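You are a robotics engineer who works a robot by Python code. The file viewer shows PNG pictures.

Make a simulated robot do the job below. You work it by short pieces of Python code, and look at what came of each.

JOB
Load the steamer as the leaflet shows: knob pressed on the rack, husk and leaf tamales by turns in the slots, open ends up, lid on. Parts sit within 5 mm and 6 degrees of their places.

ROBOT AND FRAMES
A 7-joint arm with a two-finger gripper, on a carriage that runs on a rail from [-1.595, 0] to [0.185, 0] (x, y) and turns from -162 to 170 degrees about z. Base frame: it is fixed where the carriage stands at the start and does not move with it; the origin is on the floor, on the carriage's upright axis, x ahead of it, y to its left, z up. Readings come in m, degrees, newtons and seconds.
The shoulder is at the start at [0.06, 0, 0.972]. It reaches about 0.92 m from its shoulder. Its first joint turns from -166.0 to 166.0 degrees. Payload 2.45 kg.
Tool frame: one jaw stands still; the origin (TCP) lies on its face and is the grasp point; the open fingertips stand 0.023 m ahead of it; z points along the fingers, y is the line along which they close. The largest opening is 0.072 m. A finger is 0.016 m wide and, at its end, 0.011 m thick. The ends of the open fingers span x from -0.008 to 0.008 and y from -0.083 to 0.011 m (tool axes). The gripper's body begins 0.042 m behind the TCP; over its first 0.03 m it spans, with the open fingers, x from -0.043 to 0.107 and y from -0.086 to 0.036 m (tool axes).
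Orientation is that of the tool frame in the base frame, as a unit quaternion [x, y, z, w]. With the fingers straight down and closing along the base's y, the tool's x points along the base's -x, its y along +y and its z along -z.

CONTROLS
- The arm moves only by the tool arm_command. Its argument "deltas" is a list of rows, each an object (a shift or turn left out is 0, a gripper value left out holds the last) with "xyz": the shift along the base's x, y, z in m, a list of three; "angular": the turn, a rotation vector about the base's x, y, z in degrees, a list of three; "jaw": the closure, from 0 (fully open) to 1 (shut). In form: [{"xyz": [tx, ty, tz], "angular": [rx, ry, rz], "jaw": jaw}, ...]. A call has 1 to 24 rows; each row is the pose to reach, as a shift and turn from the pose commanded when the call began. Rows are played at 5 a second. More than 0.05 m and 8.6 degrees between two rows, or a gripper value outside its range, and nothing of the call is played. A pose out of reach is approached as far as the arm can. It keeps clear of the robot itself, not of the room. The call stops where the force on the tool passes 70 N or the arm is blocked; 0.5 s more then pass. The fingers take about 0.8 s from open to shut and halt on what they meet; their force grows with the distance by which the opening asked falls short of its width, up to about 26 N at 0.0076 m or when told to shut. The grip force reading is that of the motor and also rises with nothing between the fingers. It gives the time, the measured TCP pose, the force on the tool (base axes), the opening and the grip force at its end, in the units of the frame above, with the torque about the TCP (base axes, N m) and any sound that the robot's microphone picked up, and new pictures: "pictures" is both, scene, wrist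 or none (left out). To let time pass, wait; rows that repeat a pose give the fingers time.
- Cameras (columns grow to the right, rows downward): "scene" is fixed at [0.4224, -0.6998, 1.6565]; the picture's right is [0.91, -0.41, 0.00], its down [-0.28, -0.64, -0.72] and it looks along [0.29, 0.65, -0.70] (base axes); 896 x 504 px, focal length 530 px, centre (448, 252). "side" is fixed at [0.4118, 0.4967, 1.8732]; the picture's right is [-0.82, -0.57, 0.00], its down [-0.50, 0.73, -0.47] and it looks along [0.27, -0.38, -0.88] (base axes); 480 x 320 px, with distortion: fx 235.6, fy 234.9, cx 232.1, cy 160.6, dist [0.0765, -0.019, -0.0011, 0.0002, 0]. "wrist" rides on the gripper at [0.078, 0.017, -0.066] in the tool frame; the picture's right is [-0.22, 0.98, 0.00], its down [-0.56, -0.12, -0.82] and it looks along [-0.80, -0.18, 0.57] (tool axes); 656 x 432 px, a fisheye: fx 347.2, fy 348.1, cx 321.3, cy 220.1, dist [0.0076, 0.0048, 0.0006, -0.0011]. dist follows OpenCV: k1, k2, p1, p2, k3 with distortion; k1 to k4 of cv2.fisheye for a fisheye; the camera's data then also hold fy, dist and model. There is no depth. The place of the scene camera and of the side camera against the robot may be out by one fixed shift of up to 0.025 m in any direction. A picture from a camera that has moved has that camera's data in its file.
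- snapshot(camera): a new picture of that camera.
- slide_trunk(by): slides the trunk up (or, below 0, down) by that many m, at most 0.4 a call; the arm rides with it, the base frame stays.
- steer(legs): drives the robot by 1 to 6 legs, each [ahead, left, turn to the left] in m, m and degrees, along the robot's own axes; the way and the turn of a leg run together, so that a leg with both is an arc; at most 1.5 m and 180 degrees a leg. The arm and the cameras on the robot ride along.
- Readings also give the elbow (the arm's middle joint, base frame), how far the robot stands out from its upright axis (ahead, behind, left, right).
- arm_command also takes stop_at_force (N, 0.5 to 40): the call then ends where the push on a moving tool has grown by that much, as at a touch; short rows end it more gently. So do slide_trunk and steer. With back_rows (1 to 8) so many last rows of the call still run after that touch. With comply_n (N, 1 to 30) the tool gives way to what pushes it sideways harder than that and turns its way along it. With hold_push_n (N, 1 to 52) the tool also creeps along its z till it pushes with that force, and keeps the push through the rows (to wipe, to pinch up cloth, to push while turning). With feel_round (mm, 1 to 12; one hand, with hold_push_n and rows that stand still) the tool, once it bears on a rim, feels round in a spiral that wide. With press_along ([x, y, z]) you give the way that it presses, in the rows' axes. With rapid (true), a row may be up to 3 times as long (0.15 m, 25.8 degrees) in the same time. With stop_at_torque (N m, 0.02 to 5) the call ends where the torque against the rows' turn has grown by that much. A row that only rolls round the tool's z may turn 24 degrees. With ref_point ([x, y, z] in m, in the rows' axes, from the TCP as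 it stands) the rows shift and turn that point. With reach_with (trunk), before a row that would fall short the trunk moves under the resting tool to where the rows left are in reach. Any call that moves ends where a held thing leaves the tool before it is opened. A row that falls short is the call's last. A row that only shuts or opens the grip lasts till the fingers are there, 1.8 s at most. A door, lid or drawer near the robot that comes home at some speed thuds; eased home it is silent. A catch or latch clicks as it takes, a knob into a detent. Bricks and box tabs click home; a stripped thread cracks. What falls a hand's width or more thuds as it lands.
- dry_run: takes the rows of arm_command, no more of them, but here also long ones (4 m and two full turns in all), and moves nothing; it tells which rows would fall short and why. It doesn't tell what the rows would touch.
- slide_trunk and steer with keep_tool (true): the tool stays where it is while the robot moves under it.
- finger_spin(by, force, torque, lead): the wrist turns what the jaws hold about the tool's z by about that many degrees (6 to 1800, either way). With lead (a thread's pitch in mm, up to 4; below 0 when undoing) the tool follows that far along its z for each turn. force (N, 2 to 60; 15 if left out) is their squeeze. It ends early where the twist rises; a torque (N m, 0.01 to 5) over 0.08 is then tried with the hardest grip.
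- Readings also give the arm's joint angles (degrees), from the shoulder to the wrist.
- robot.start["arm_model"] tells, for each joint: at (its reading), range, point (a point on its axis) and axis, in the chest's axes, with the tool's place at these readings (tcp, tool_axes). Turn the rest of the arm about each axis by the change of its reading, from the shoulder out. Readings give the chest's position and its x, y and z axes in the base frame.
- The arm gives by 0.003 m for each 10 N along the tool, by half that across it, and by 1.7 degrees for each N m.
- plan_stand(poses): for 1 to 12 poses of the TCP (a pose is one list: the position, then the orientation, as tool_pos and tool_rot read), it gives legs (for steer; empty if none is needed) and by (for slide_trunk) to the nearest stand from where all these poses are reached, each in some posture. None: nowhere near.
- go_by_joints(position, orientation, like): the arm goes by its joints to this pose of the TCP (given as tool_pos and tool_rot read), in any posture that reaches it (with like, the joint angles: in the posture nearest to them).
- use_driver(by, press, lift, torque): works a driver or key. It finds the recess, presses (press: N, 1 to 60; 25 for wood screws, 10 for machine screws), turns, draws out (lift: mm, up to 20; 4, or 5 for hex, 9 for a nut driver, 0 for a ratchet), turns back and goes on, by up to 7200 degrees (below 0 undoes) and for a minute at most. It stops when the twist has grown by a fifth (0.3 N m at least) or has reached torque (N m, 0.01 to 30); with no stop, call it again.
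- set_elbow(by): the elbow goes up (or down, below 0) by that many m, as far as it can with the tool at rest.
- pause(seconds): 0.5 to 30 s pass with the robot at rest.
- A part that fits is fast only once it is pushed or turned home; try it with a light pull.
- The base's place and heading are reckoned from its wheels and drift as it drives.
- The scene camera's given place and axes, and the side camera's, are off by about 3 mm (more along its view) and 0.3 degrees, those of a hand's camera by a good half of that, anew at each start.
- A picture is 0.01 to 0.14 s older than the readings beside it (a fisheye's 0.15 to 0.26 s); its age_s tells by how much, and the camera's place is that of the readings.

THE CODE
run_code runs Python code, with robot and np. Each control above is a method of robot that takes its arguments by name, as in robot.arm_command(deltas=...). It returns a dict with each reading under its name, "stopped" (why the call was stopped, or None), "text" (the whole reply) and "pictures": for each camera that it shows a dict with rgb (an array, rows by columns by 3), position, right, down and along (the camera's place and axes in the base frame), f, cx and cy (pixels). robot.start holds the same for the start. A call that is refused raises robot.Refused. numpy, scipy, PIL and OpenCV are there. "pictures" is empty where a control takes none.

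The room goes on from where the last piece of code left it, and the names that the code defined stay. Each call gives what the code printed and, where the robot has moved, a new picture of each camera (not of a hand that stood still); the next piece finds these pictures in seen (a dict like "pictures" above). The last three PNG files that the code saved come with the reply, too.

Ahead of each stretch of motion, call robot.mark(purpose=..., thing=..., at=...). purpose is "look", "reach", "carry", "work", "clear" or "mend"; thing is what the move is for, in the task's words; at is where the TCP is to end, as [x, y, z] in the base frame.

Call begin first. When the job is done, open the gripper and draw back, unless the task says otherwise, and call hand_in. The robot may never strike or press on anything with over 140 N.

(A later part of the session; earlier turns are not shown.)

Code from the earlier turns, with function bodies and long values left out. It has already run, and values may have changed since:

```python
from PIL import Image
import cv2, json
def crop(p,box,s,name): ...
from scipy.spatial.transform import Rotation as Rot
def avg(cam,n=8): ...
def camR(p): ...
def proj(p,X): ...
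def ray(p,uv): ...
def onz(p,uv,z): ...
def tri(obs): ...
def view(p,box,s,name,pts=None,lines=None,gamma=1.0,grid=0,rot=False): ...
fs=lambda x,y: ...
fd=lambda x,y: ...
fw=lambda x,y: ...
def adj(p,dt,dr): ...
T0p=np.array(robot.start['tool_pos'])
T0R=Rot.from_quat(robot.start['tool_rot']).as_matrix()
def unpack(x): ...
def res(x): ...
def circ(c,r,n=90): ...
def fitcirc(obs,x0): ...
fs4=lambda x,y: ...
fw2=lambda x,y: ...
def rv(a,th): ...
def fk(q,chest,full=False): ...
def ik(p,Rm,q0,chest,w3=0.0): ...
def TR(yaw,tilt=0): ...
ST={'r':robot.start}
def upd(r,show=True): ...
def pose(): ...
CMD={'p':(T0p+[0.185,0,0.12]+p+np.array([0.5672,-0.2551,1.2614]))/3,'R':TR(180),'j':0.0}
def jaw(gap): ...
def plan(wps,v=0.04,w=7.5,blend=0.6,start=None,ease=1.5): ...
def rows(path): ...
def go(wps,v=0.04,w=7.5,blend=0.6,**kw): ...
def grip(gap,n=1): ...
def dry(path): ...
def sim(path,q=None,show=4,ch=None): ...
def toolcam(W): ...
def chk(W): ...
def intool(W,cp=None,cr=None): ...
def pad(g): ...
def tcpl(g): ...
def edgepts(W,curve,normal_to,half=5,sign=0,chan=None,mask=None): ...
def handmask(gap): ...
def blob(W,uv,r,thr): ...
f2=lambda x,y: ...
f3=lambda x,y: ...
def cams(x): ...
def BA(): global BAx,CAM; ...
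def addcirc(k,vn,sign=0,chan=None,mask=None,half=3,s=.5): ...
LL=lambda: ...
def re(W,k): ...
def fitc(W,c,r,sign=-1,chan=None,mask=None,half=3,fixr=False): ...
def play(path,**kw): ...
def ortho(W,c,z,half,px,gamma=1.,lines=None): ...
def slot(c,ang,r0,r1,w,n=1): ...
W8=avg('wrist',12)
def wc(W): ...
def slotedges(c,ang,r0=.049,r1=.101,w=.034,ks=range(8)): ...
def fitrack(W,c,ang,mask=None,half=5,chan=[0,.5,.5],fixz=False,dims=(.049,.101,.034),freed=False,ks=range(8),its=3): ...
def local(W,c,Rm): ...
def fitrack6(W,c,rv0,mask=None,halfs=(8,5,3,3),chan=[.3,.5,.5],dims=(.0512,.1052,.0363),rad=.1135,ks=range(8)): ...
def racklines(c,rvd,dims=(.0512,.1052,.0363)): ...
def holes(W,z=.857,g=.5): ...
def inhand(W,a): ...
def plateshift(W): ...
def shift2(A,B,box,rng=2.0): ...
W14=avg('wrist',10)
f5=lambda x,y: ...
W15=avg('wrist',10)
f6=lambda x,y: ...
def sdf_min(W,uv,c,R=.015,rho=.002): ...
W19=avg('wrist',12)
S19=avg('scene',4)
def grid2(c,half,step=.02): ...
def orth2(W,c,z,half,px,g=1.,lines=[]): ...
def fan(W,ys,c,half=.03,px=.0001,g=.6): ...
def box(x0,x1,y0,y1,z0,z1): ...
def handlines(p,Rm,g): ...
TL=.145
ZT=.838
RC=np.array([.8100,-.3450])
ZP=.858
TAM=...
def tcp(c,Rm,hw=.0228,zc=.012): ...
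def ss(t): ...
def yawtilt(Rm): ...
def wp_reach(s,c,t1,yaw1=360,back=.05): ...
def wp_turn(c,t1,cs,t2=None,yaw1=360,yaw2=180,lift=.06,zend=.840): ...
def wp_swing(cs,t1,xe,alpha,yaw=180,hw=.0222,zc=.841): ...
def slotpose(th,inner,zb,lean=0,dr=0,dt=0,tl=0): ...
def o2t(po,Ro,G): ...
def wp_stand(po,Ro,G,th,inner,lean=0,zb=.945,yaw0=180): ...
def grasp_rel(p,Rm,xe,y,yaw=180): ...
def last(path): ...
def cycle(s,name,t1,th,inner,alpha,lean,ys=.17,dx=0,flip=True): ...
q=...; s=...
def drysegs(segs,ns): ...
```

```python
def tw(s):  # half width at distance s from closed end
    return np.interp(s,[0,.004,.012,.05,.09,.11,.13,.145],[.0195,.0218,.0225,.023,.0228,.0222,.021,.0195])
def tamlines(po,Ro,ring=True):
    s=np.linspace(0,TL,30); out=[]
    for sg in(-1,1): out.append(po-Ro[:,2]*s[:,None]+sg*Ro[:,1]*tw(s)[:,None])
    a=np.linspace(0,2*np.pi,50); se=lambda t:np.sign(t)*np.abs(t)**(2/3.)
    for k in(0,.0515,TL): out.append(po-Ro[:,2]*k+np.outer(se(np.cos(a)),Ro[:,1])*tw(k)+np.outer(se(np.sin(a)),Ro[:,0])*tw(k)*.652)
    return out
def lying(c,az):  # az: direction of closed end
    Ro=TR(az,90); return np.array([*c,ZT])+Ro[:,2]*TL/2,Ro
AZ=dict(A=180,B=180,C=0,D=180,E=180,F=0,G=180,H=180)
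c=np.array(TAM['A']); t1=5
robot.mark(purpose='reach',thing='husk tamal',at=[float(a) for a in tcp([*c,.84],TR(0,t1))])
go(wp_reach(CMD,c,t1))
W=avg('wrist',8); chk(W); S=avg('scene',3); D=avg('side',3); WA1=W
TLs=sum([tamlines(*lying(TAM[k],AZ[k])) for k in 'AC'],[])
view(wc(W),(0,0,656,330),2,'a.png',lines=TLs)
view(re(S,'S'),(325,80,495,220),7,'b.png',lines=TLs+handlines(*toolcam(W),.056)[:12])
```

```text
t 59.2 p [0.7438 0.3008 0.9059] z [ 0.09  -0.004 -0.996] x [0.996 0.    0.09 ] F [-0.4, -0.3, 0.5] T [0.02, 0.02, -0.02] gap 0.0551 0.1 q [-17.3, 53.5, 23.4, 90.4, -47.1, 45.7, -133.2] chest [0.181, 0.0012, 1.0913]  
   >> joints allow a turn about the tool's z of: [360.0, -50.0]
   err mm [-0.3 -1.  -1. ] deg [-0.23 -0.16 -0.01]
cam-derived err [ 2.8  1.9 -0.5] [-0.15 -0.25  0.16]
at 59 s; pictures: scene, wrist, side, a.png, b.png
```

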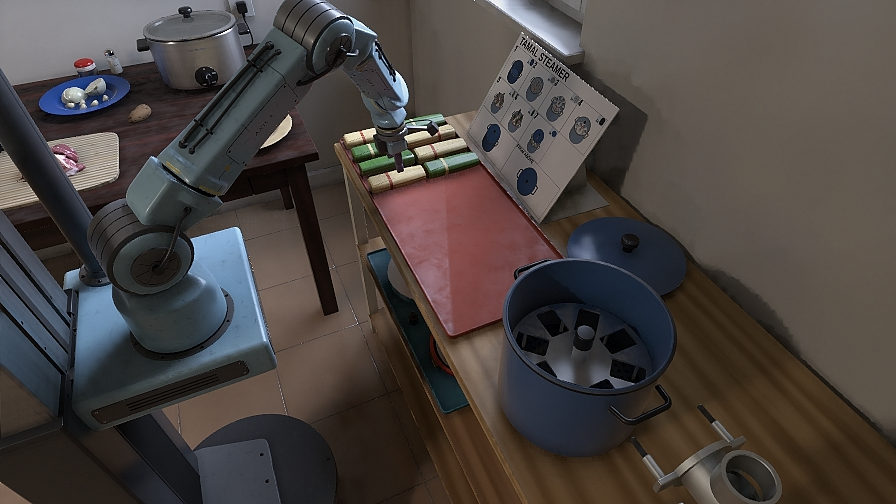

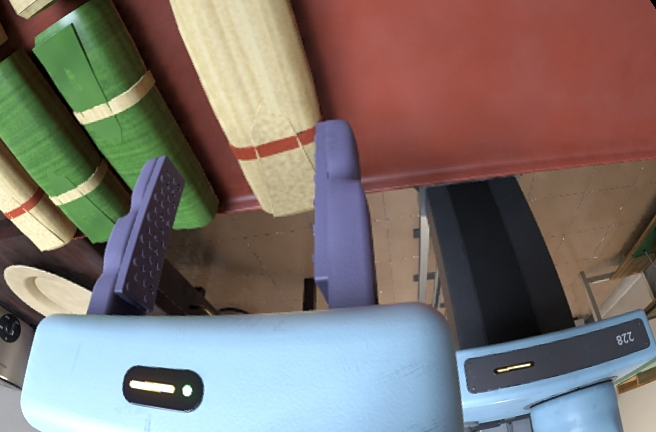

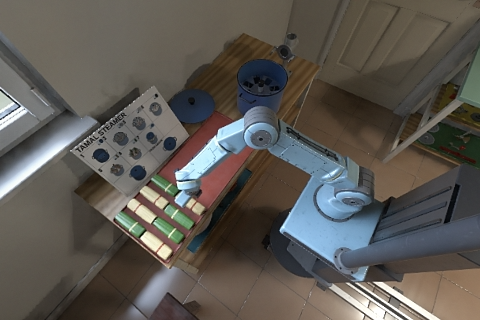

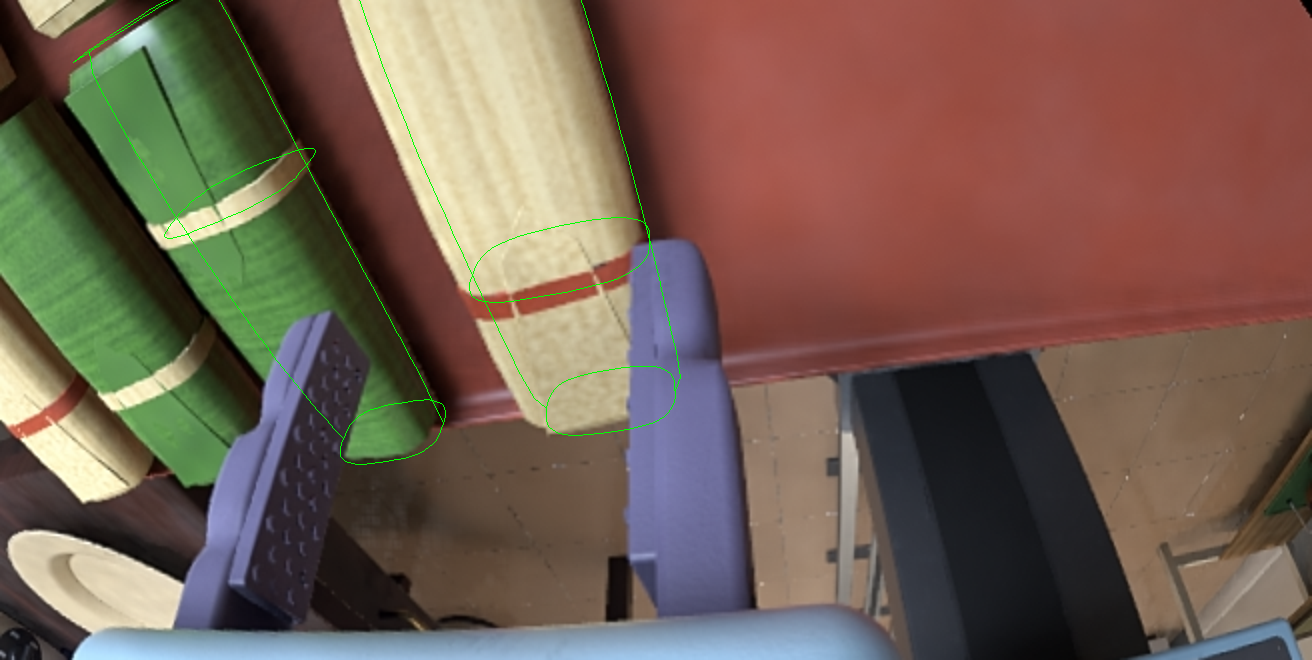

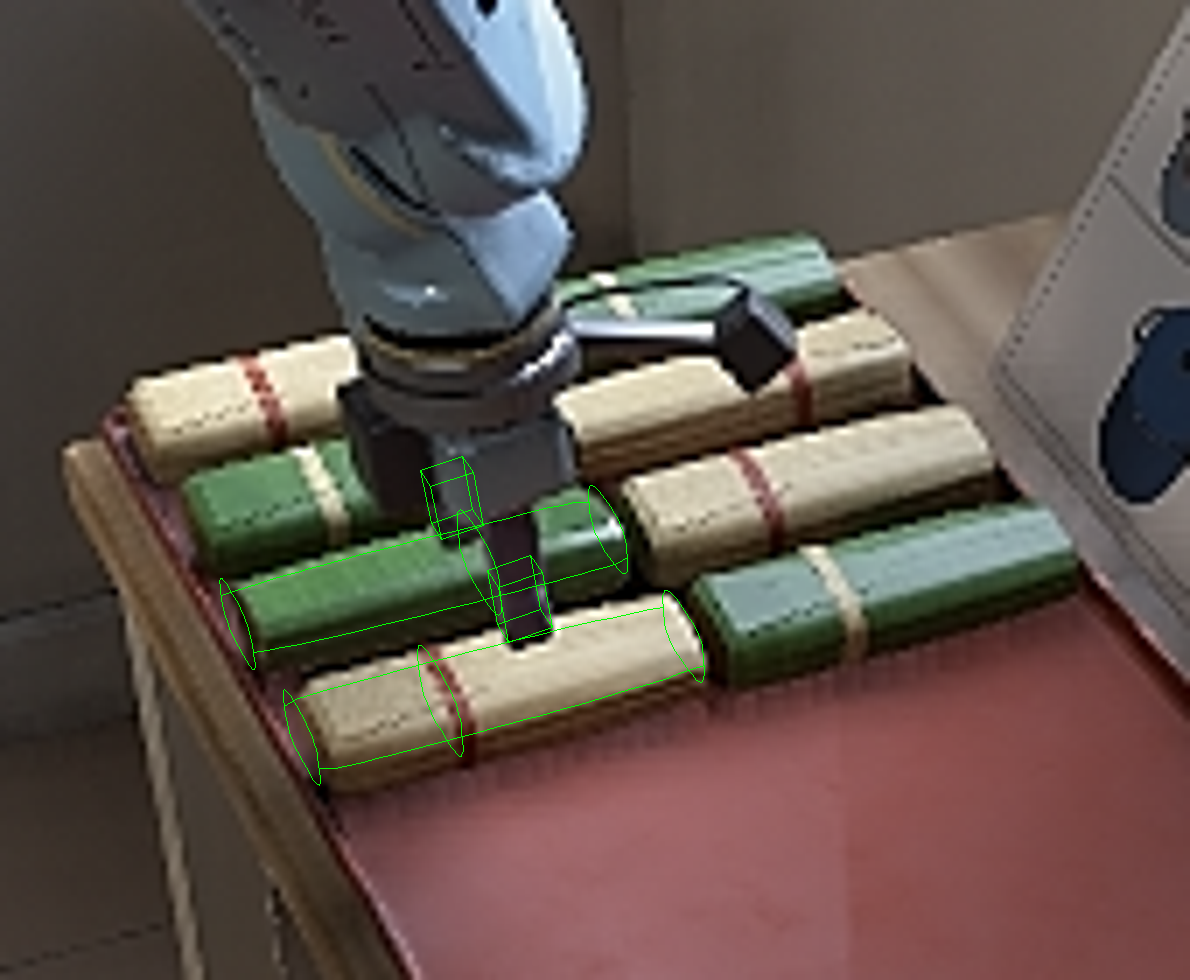

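```python
CP=np.array([.077,.0172,-.0655]); RC=np.array([.8102,-.3468])
f8=lambda x,y:(370+x/4-.5,10+y/4-.5)
for a,b in(((145,45),(661,861)),((67,97),(742,893)),((513,303),(797,402)),((597,280),(717,334)),((549,434),(969,222))):
    print(tri([(wc(WA1),f3(*a)),(wc(W8),f8(*b))]))
print(onz(wc(WA1),np.array([f3(340,0),f3(357,70),f3(410,185),f3(460,290),f3(572,0),f3(610,120),f3(640,225)]),.839))
print(onz(wc(WA1),np.array([f3(800,376),f3(1100,342),f3(480,421)]),.831))
```

```text
(array([0.8134, 0.3906, 0.8536]), [array([ 1.8, -2.5]), array([1.4, 0.6])])
(array([0.8131, 0.4235, 0.8494]), [array([ 1.5, -1.9]), array([1. , 0.6])])
(array([0.725 , 0.3382, 0.852 ]), [array([ 0.8, -1.1]), array([0.9, 0.3])])
(array([0.7249, 0.3181, 0.8491]), [array([ 0.6, -0.8]), array([0.7, 0.1])])
(array([0.6811, 0.3432, 0.8543]), [array([ 0.7, -1. ]), array([1. , 0.4])])
[[0.8012 0.3538 0.839 ]
 [0.7852 0.3567 0.839 ]
 [0.7547 0.3565 0.839 ]
 [0.7225 0.3565 0.839 ]
 [0.7862 0.3084 0.839 ]
 [0.7586 0.3076 0.839 ]
 [0.731  0.3072 0.839 ]]
[[0.6661 0.2727 0.831 ]
 [0.6656 0.1728 0.831 ]
 [0.6656 0.3754 0.831 ]]
at 59 s; pictures: none, as the robot has not moved
```

```python
ZT=.8375; TL=.144
c=np.array([.7475,.3308]); Rp=TR(0,t1)
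go([(tcp([*c,.862],Rp,.0272),),(tcp([*c,.843],Rp,.026),),(tcp([*c,.840],Rp,.0233),)],v=.02,blend=.25)
if np.linalg.norm(ST['r']['wrist_force'])<3: grip(0)
W=avg('wrist',8); chk(W); WA2=W
view(wc(W),(0,0,656,330),2,'a.png',lines=tamlines(*lying(c,180)))
```

```text
t 60.4 p [0.746  0.3071 0.8514] z [ 0.09  -0.004 -0.996] x [ 0.996 -0.002  0.09 ] F [0.1, 1.1, -0.5] T [-0.01, -0.02, 0.0] gap 0.0551 0.1 q [-19.2, 59.6, 21.2, 88.3, -48.5, 41.1, -129.5] chest [0.181, 0.0013, 1.0913]  
   >> joints allow a turn about the tool's z of: [360.0, -50.0]
   err mm [-0.5 -0.4 -0.6] deg [-0.22 -0.16 -0.12]
t 61.6 p [0.7459 0.3073 0.8516] z [ 0.09  -0.002 -0.996] x [0.996 0.    0.09 ] F [0.5, 0.3, -0.6] T [-0.01, -0.01, -0.03] gap 0.0453 25.5 q [-19.2, 59.5, 21.2, 88.3, -48.5, 41.0, -129.5] chest [0.1809, 0.0012, 1.0913]  
   >> mean force: [-0.14, 0.06, -0.08]
   >> joints allow a turn about the tool's z of: [360.0, -50.0]
   err mm [-0.6 -0.2 -0.4] deg [-0.11 -0.16 -0.  ]
cam-derived err [ 0.4  1.2 -0.6] [-0.12 -0.29 -0.03]
at 62 s; pictures: scene, wrist, side, a.png
```

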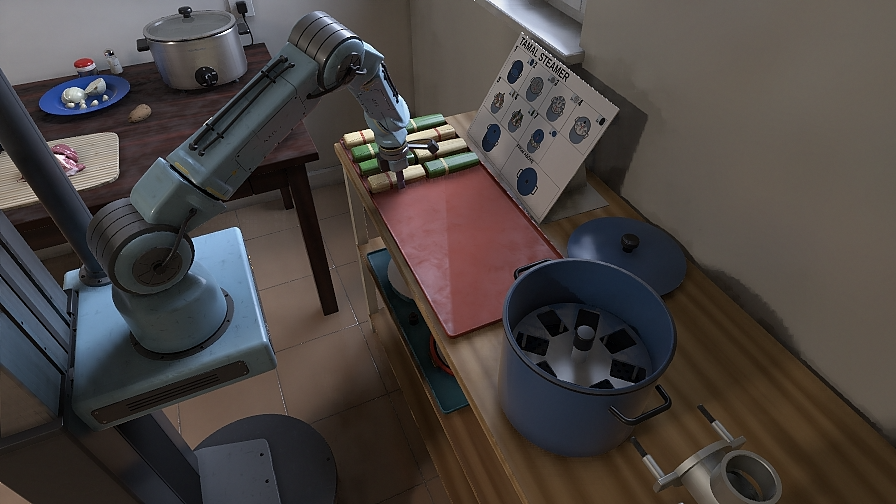

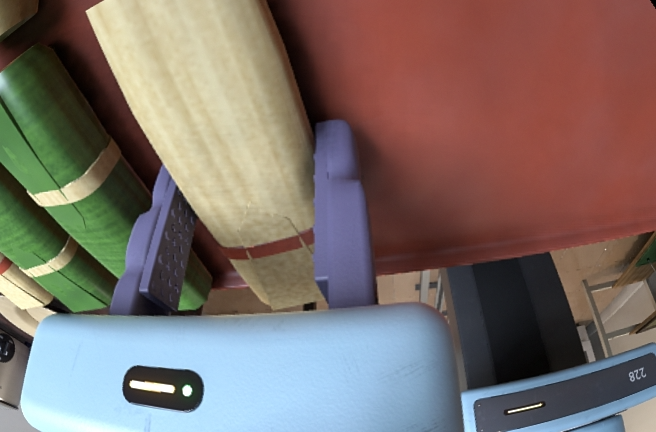

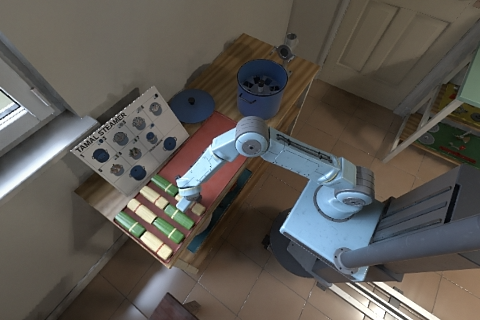

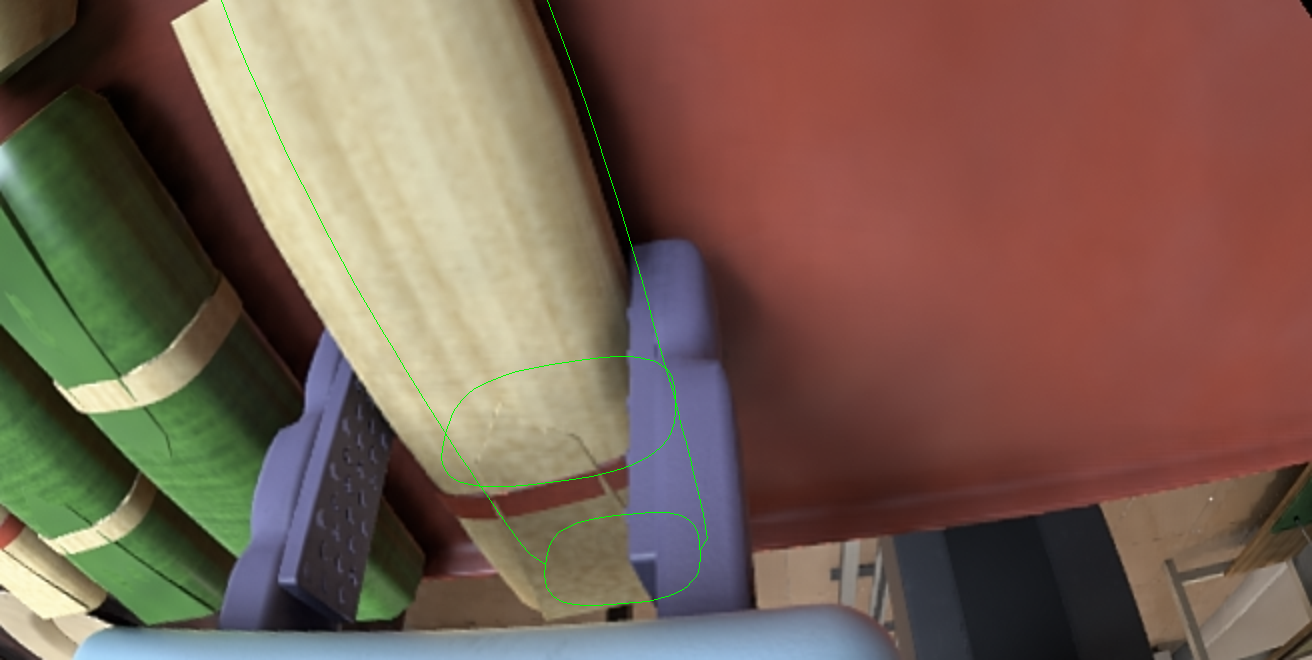

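```python
YS=-.025; cs=[.748,YS]
robot.mark(purpose='carry',thing='husk tamal',at=[float(a) for a in tcp([*cs,.84],TR(180,t1))])
def wp_turn(c,t1,cs,yaw1=360,yaw2=180,lift=.06,zend=.840):
    out=[]; c=np.array([*c,.840]); cs=np.array([*cs,zend])
    out.append((tcp(c+[0,0,.048],TR(yaw1,t1)),TR(yaw1,t1)))
    for u in np.linspace(0,1,13)[1:]:
        p=c+(cs-c)*np.sin(np.pi/2*u); p[2]=cs[2]+np.interp(u,[0,.12,.5,1],[.048,lift,lift,.018]); Rm=TR(yaw1+(yaw2-yaw1)*u,t1); out.append((tcp(p,Rm),Rm))
    out.append((tcp(cs,Rm),Rm)); return out
pa=plan(wp_turn(c,t1,cs,zend=.8408),v=.035,w=8.2,blend=.35); print(len(pa))
play(pa)
W=avg('wrist',8); chk(W); WA3=W; S=avg('scene',3)
print('slip px',shift2(WA2,WA3,(225,225,310,270),3))
view(wc(W),(0,0,656,330),2,'a.png',lines=tamlines(*lying([.751,YS],0)))
view(re(S,'S'),(390,200,520,320),8,'b.png',lines=tamlines(*lying([.751,YS],0)))
```

```text
26
t 64.6 p [0.7238 0.0869 0.9133] z [ 0.004 -0.086 -0.996] x [ 0.062 -0.994  0.086] F [-0.9, 0.2, -1.7] T [0.02, 0.02, 0.0] gap 0.0453 26.0 q [-9.5, 43.3, 3.3, 108.6, -23.0, 34.5, -78.0] chest [0.1824, 0.001, 1.0917]  
   >> joints allow a turn about the tool's z of: [360.0, -120.0]
   err mm [-1.4 -0.1  0.6] deg [0.05 0.08 0.1 ]
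t 67.6 p [ 0.7474 -0.0023  0.8526] z [-0.084 -0.002 -0.996] x [-0.996  0.     0.084] F [-0.5, 0.0, -0.6] T [0.05, 0.01, -0.01] gap 0.0453 26.1 q [-8.3, 53.2, -12.2, 101.5, 8.7, 37.3, -25.2] chest [0.1823, 0.0012, 1.0917]  
   >> joints allow a turn about the tool's z of: [290.0, -200.0]
   err mm [-1.6 -0.1 -0.2] deg [-0.11 -0.19  0.  ]
cam-derived err [-0.8  2.6  0. ] [-0.09 -0.1   0.08]
slip px (np.float64(0.69), np.float64(-0.3), np.float64(-0.4))
at 68 s; pictures: scene, wrist, side, a.png, b.png
```

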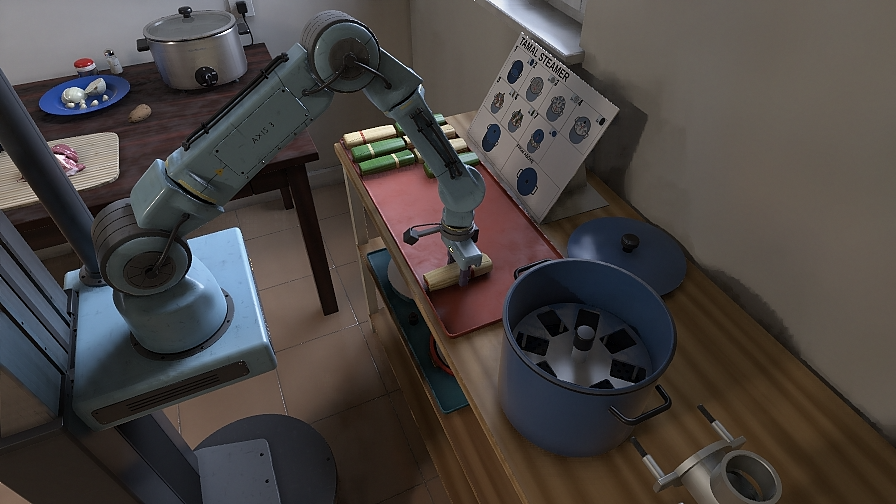

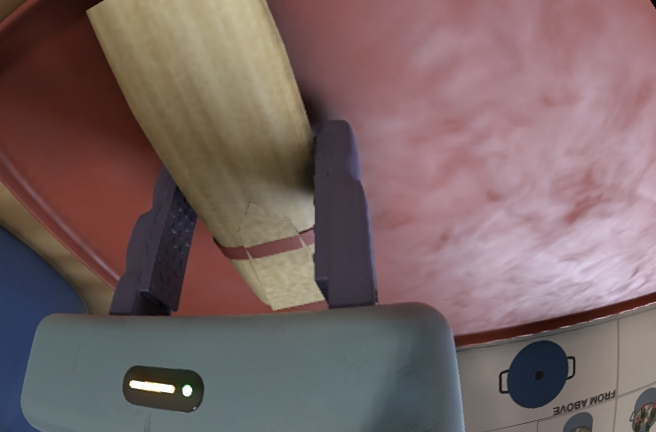

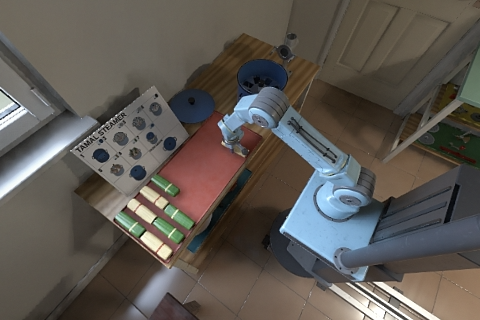

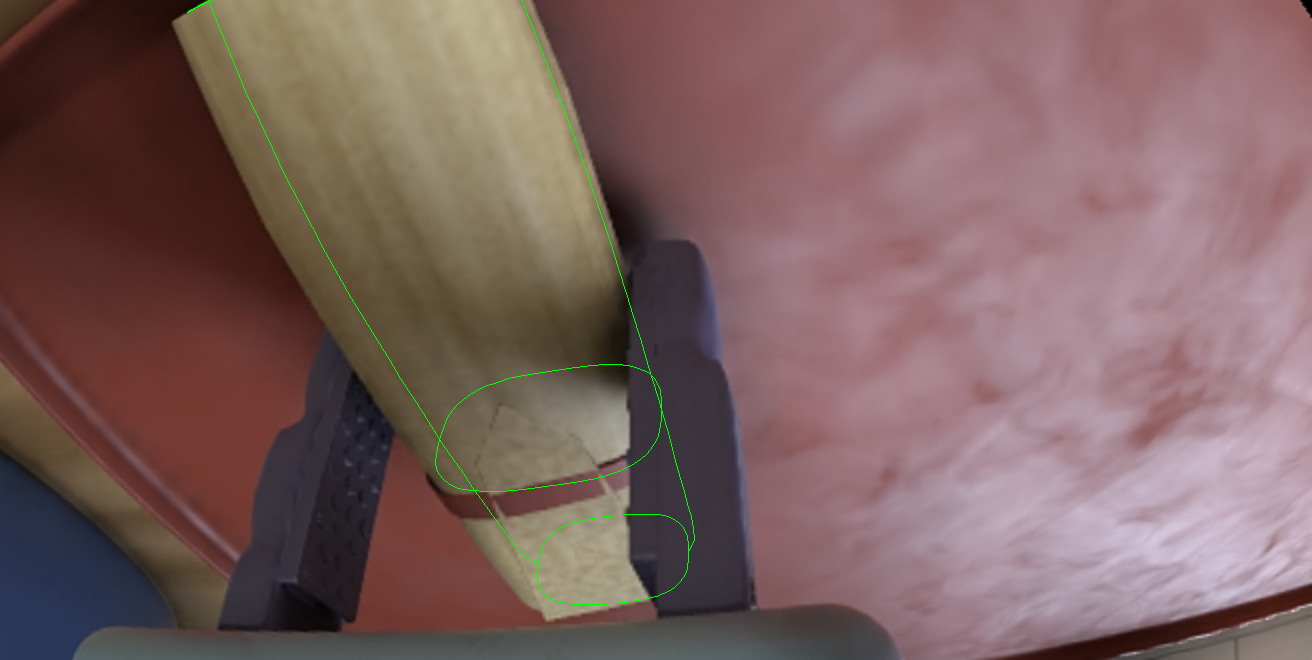

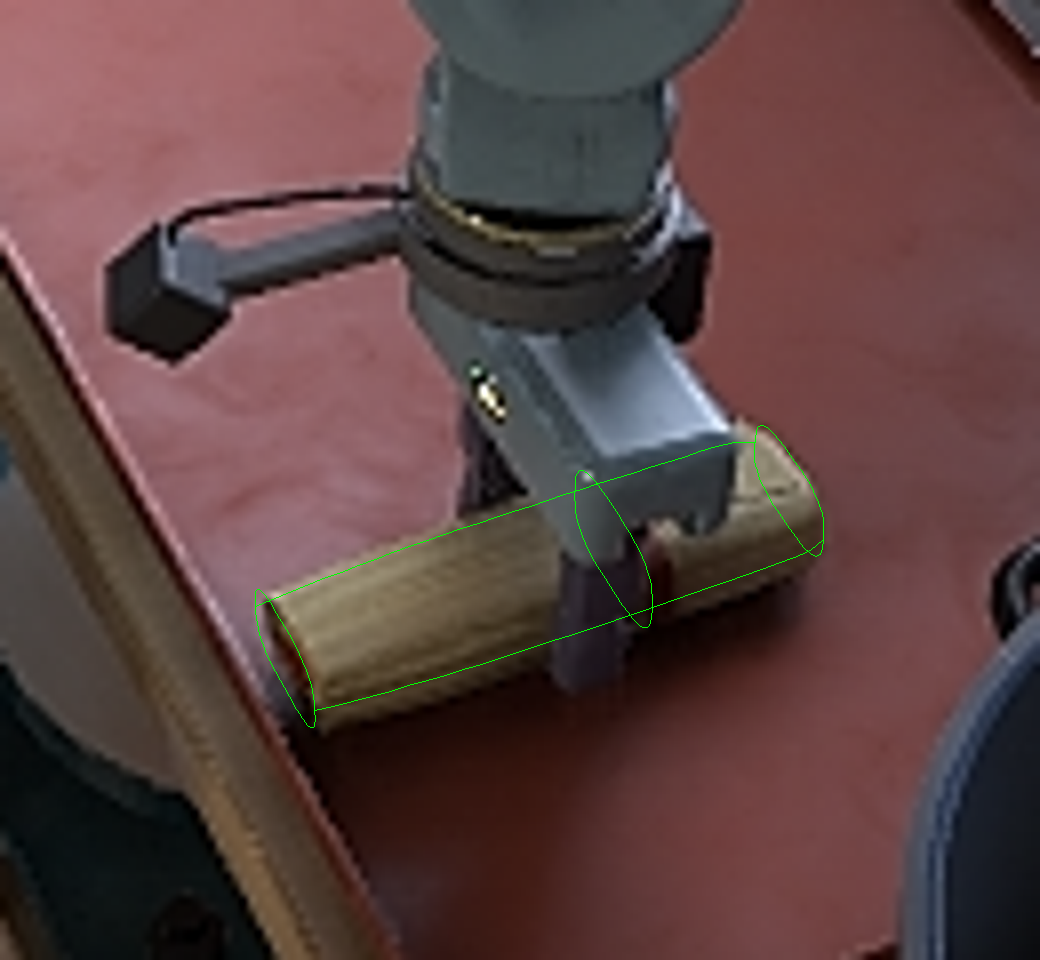

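```python
xe=.679; alpha=8
wsw=wp_swing(cs,t1,xe,alpha,hw=.0235)
robot.mark(purpose='reach',thing='husk tamal, open end',at=[float(a) for a in wsw[-1][0]])
play([(CMD['p']+[0,0,-.0008],CMD['R'],jaw(.057))])
go(wsw,w=8,blend=.15)
W=avg('wrist',8); chk(W); WA4=W; S=avg('scene',3); SA4=S; D=avg('side',3)
view(wc(W),(0,0,656,330),2,'a.png',lines=tamlines(*lying([.751,YS],0)),gamma=.6)
view(re(S,'S'),(350,220,520,350),7,'b.png',lines=tamlines(*lying([.751,YS],0))+handlines(*toolcam(W),.057)[:12])
```

```text
t 68.1 p [ 0.747  -0.0022  0.8513] z [-0.084  0.    -0.996] x [-0.996  0.     0.084] F [-0.5, 0.8, -0.5] T [0.01, 0.01, 0.04] gap 0.057 0.1 q [-8.2, 53.4, -12.2, 101.5, 8.8, 37.2, -25.2] chest [0.1822, 0.001, 1.0917]  
   >> joints allow a turn about the tool's z of: [290.0, -200.0]
   err mm [-2.   0.  -0.7] deg [-0.   -0.19  0.  ]
t 71.1 p [ 0.6883 -0.0019  0.8428] z [ 0.99  -0.003 -0.14 ] x [-0.14   0.003 -0.99 ] F [1.1, -0.1, 1.4] T [0.03, 0.0, -0.01] gap 0.057 0.0 q [26.9, 80.0, 24.6, 136.5, 35.0, -137.8, 18.8] chest [0.1809, 0.0002, 1.0925]  
   >> joints allow a turn about the tool's z of: [230.0, -280.0]
   err mm [-2.8 -0.4  0.1] deg [ 0.15  0.03 -0.17]
cam-derived err [-0.1  1.1 -0.8] [ 0.29 -0.08 -0.18]
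at 71 s; pictures: scene, wrist, side, a.png, b.png
```

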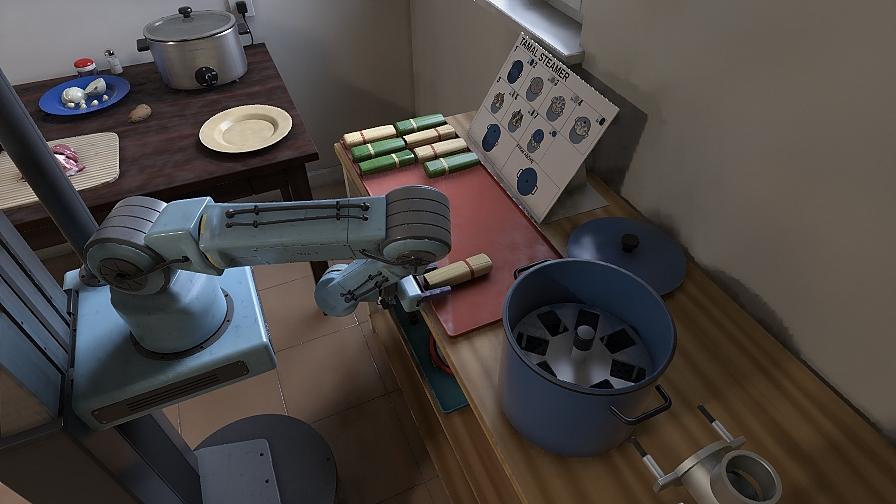

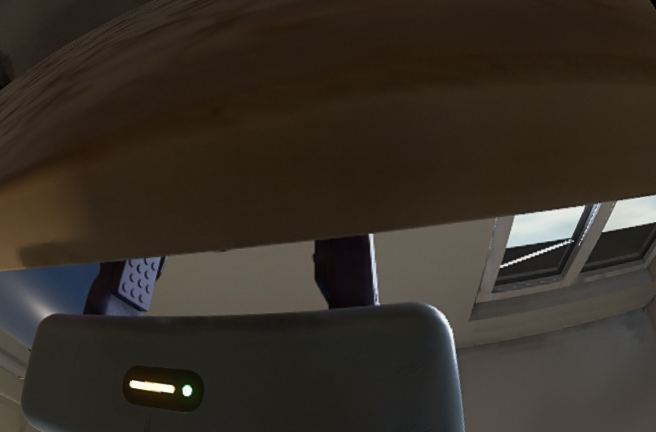

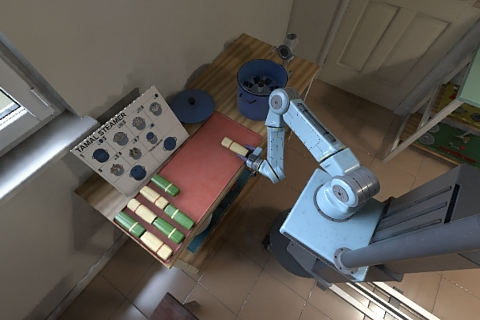

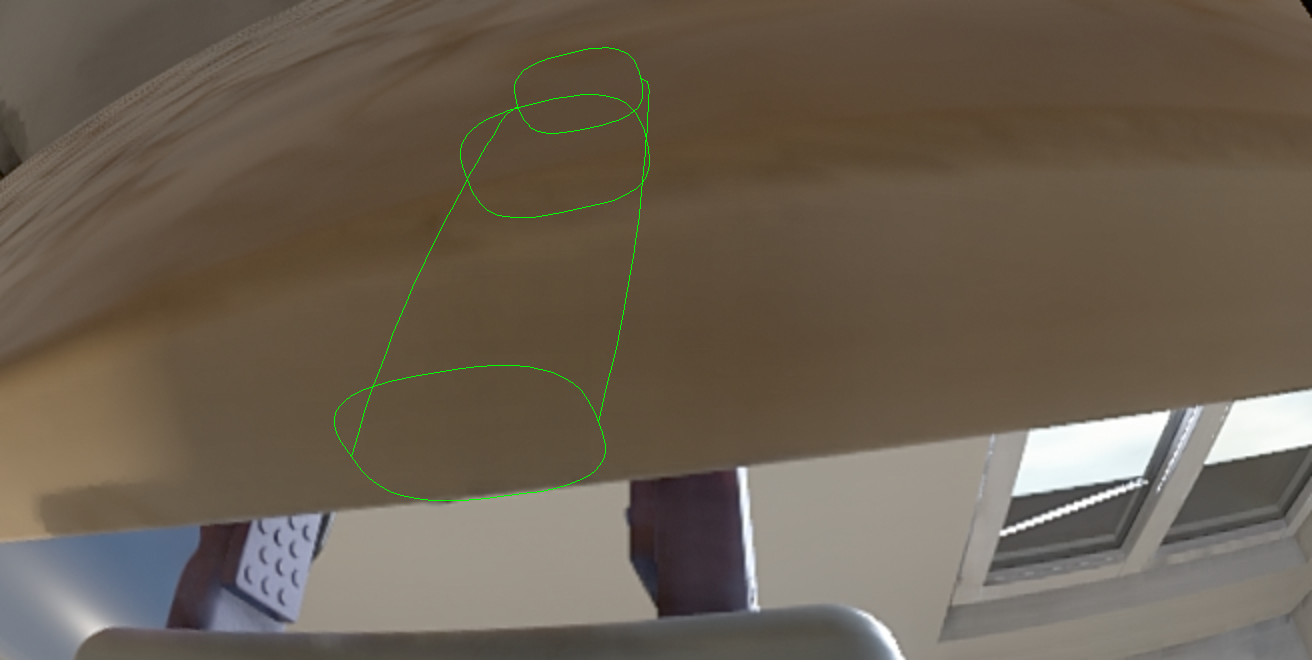

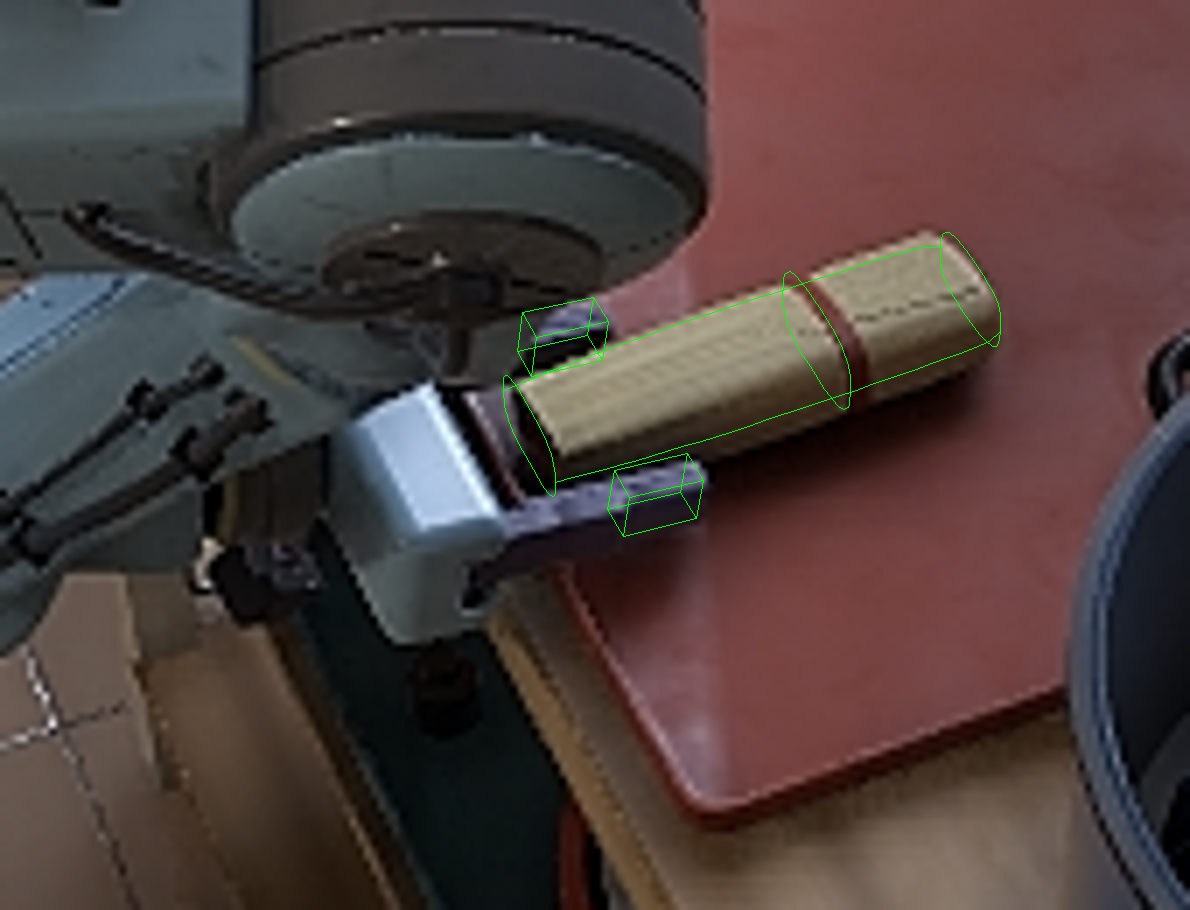

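```python
play([(CMD['p']+[0,-.001,0],CMD['R'],1.)])
G,po,Ro=grasp_rel(CMD['p'],CMD['R'],xe,YS); G[0][1]=-(ST['r']['finger_gap'])/2; print(G)
th,inner=90,False
robot.mark(purpose='carry',thing='husk tamal',at=[float(a) for a in o2t(*slotpose(th,inner,ZP),G)[0]])
pa=plan(wp_stand(po,Ro,G,th,inner)[:-1],v=.038,w=7.5,blend=.25); print(len(pa))
play(pa)
W=avg('wrist',8); chk(W); WA5=W; S=avg('scene',3); SA5=S; D=avg('side',3)
def held(W,G): tp,tR=toolcam(W); return tp+tR@G[0],tR@G[1]
RL=racklines(np.r_[RC,.9235],[0,0,0])
view(wc(W),(0,0,656,330),2,'a.png',lines=tamlines(*held(W,G))+RL,gamma=.6)
view(re(S,'S'),(480,170,680,400),5,'b.png',lines=tamlines(*held(W,G))+RL)
view(re(D,'D'),(220,30,300,110),10,'c.png',lines=tamlines(*held(W,G)))
```

```text
t 72.2 p [ 0.6916 -0.0008  0.8415] z [ 0.99  -0.    -0.138] x [-0.138 -0.006 -0.99 ] F [0.5, 0.5, 0.2] T [0.0, -0.03, 0.03] gap 0.0423 26.0 q [26.7, 79.8, 24.4, 136.4, 34.9, -137.6, 18.5] chest [0.1809, 0.0003, 1.0925]  
   >> joints allow a turn about the tool's z of: [230.0, -280.0]
   err mm [ 0.5  1.7 -1.2] deg [-0.32 -0.05  0.02]
(array([-0.0132, -0.0211,  0.1313]), array([[ 0.9903, -0.    , -0.1392],
       [ 0.    ,  1.    ,  0.    ],
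       [ 0.1392,  0.    ,  0.9903]]))
22
t 77.1 p [ 0.8145 -0.2492  1.1675] z [-0.136 -0.002 -0.991] x [-0.991 -0.004  0.136] F [0.0, 0.8, -0.9] T [0.04, 0.0, 0.02] gap 0.0423 25.8 q [14.9, 47.3, -19.1, 50.0, -26.0, 111.3, -65.8] chest [0.1811, 0.0003, 1.0925]  
   >> joints allow a turn about the tool's z of: [300.0, -120.0]
   err mm [-0.9 -1.6  0.6] deg [-0.1  -0.2   0.24]
cam-derived err [-1.4  1.8 -1.9] [ 0.08 -0.17  0.23]
at 77 s; pictures: scene, wrist, side, a.png, b.png, c.png
```

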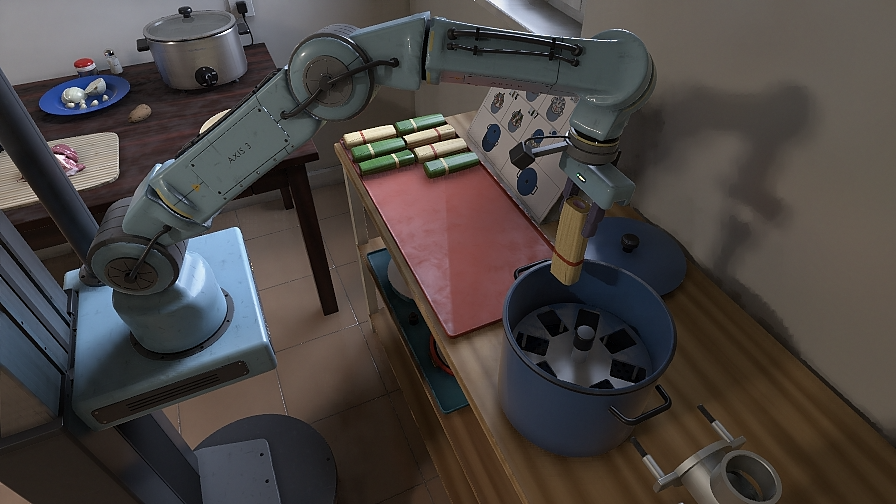

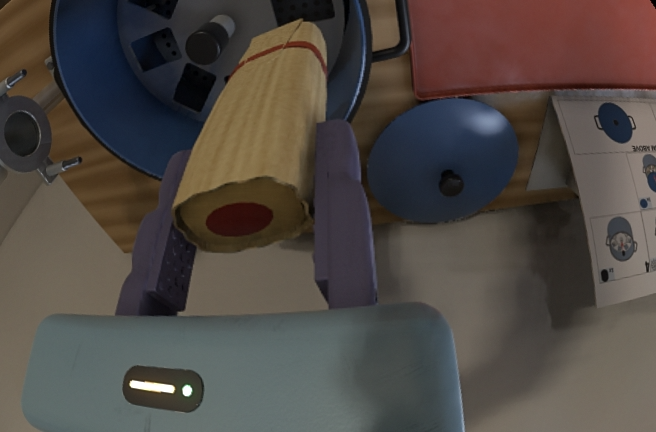

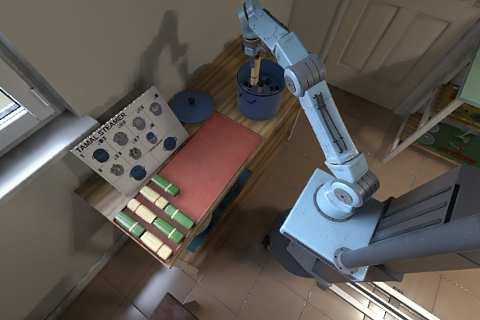

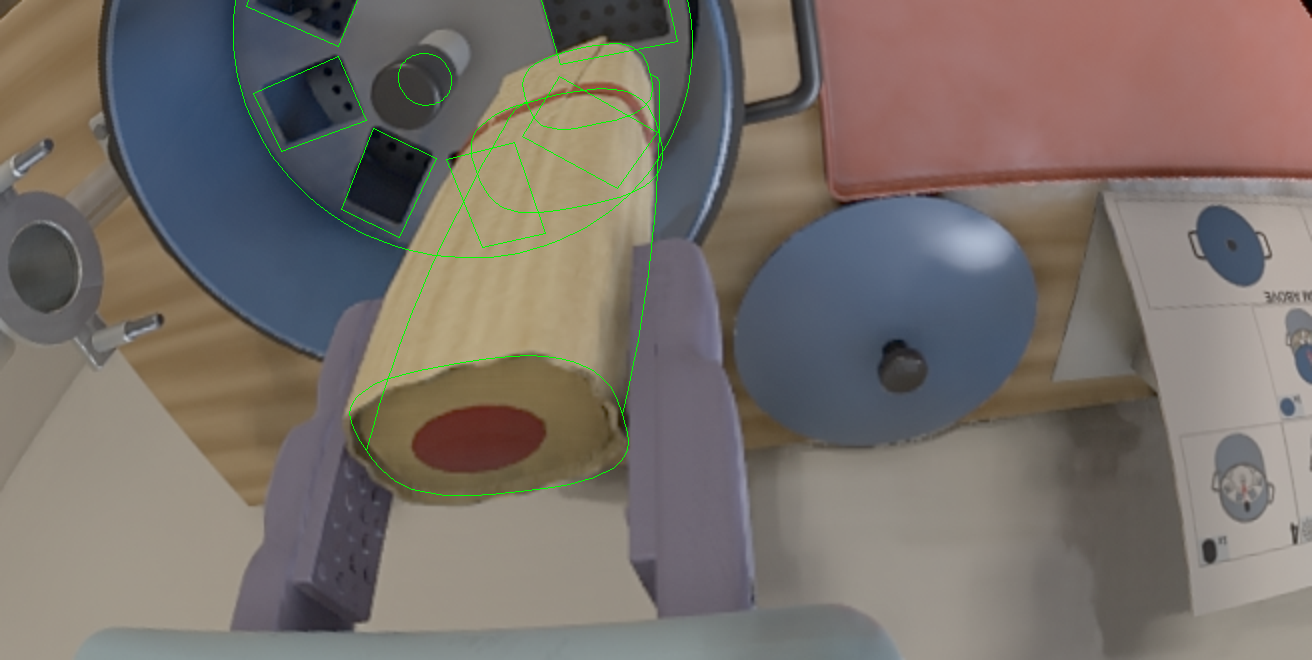

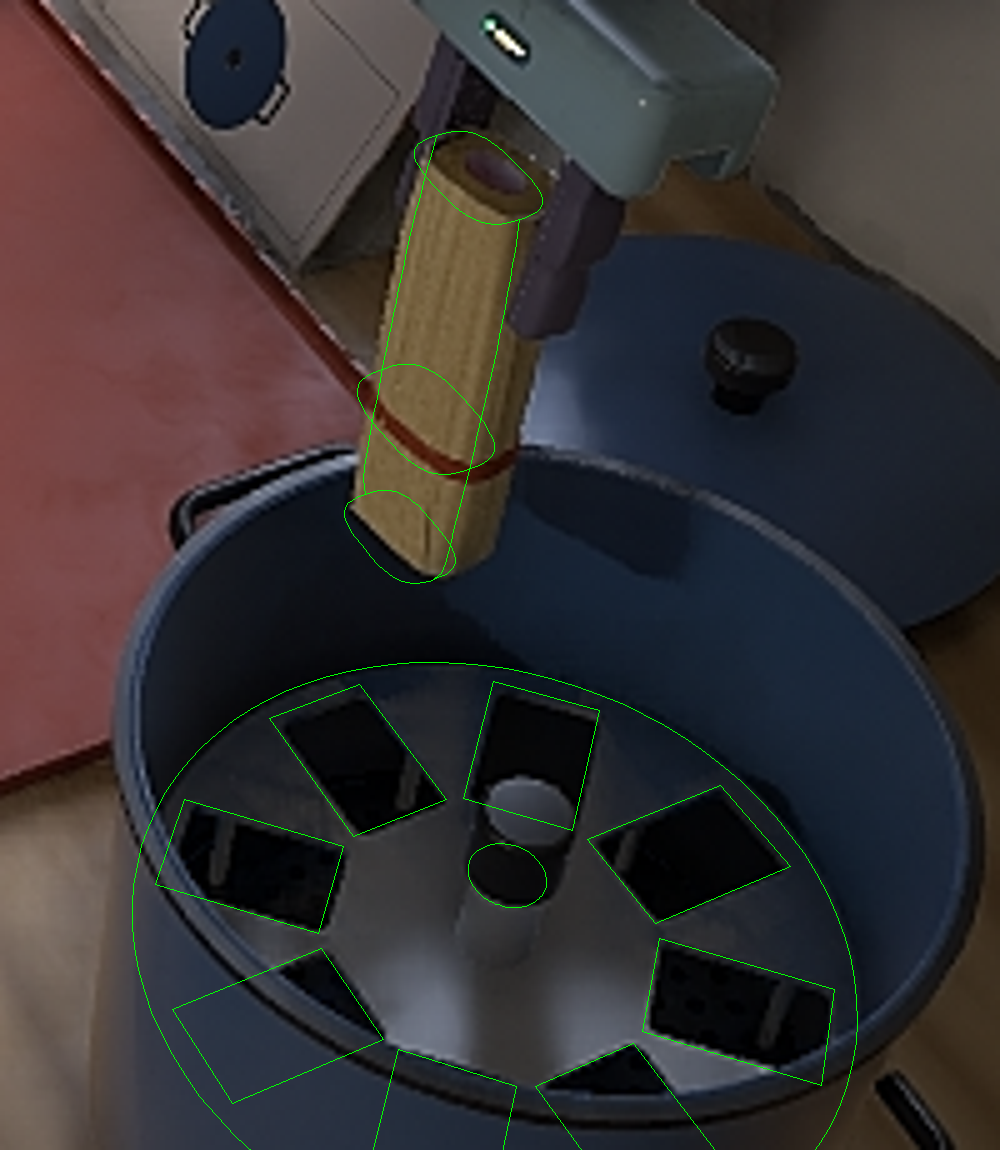

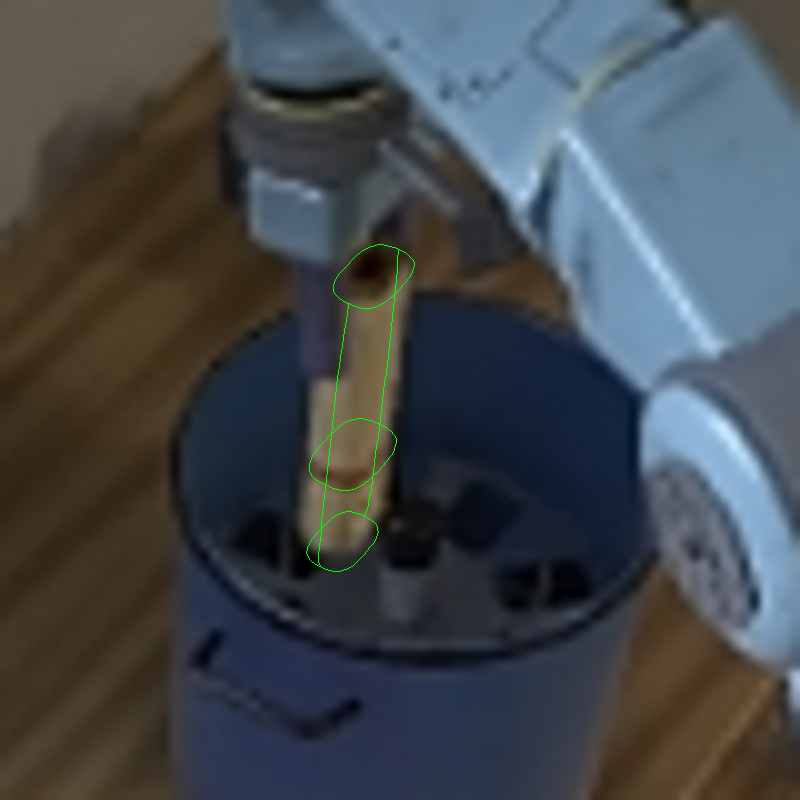

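```python
print(onz(wc(WA3),np.array([f3(549,620),f3(650,602),f3(497,507),f3(607,488),f3(502,404)]),.8525))
print(onz(wc(W8),np.array([f8(841,101),f8(969,222),f8(717,334),f8(797,402)]),.852))
view(WA5,(165,5,345,265),5,'a.png',grid=20,gamma=.7)
view(SA5,(540,185,610,295),11,'b.png',grid=10,gamma=.7)
```

```text
[[ 0.8253 -0.0409  0.8525]
 [ 0.8192 -0.0141  0.8525]
 [ 0.7761 -0.0345  0.8525]
 [ 0.7738 -0.0123  0.8525]
 [ 0.7493 -0.0229  0.8525]]
[[0.6824 0.3091 0.852 ]
 [0.681  0.3444 0.852 ]
 [0.7251 0.3154 0.852 ]
 [0.7253 0.3374 0.852 ]]
at 77 s; pictures: a.png, b.png
```

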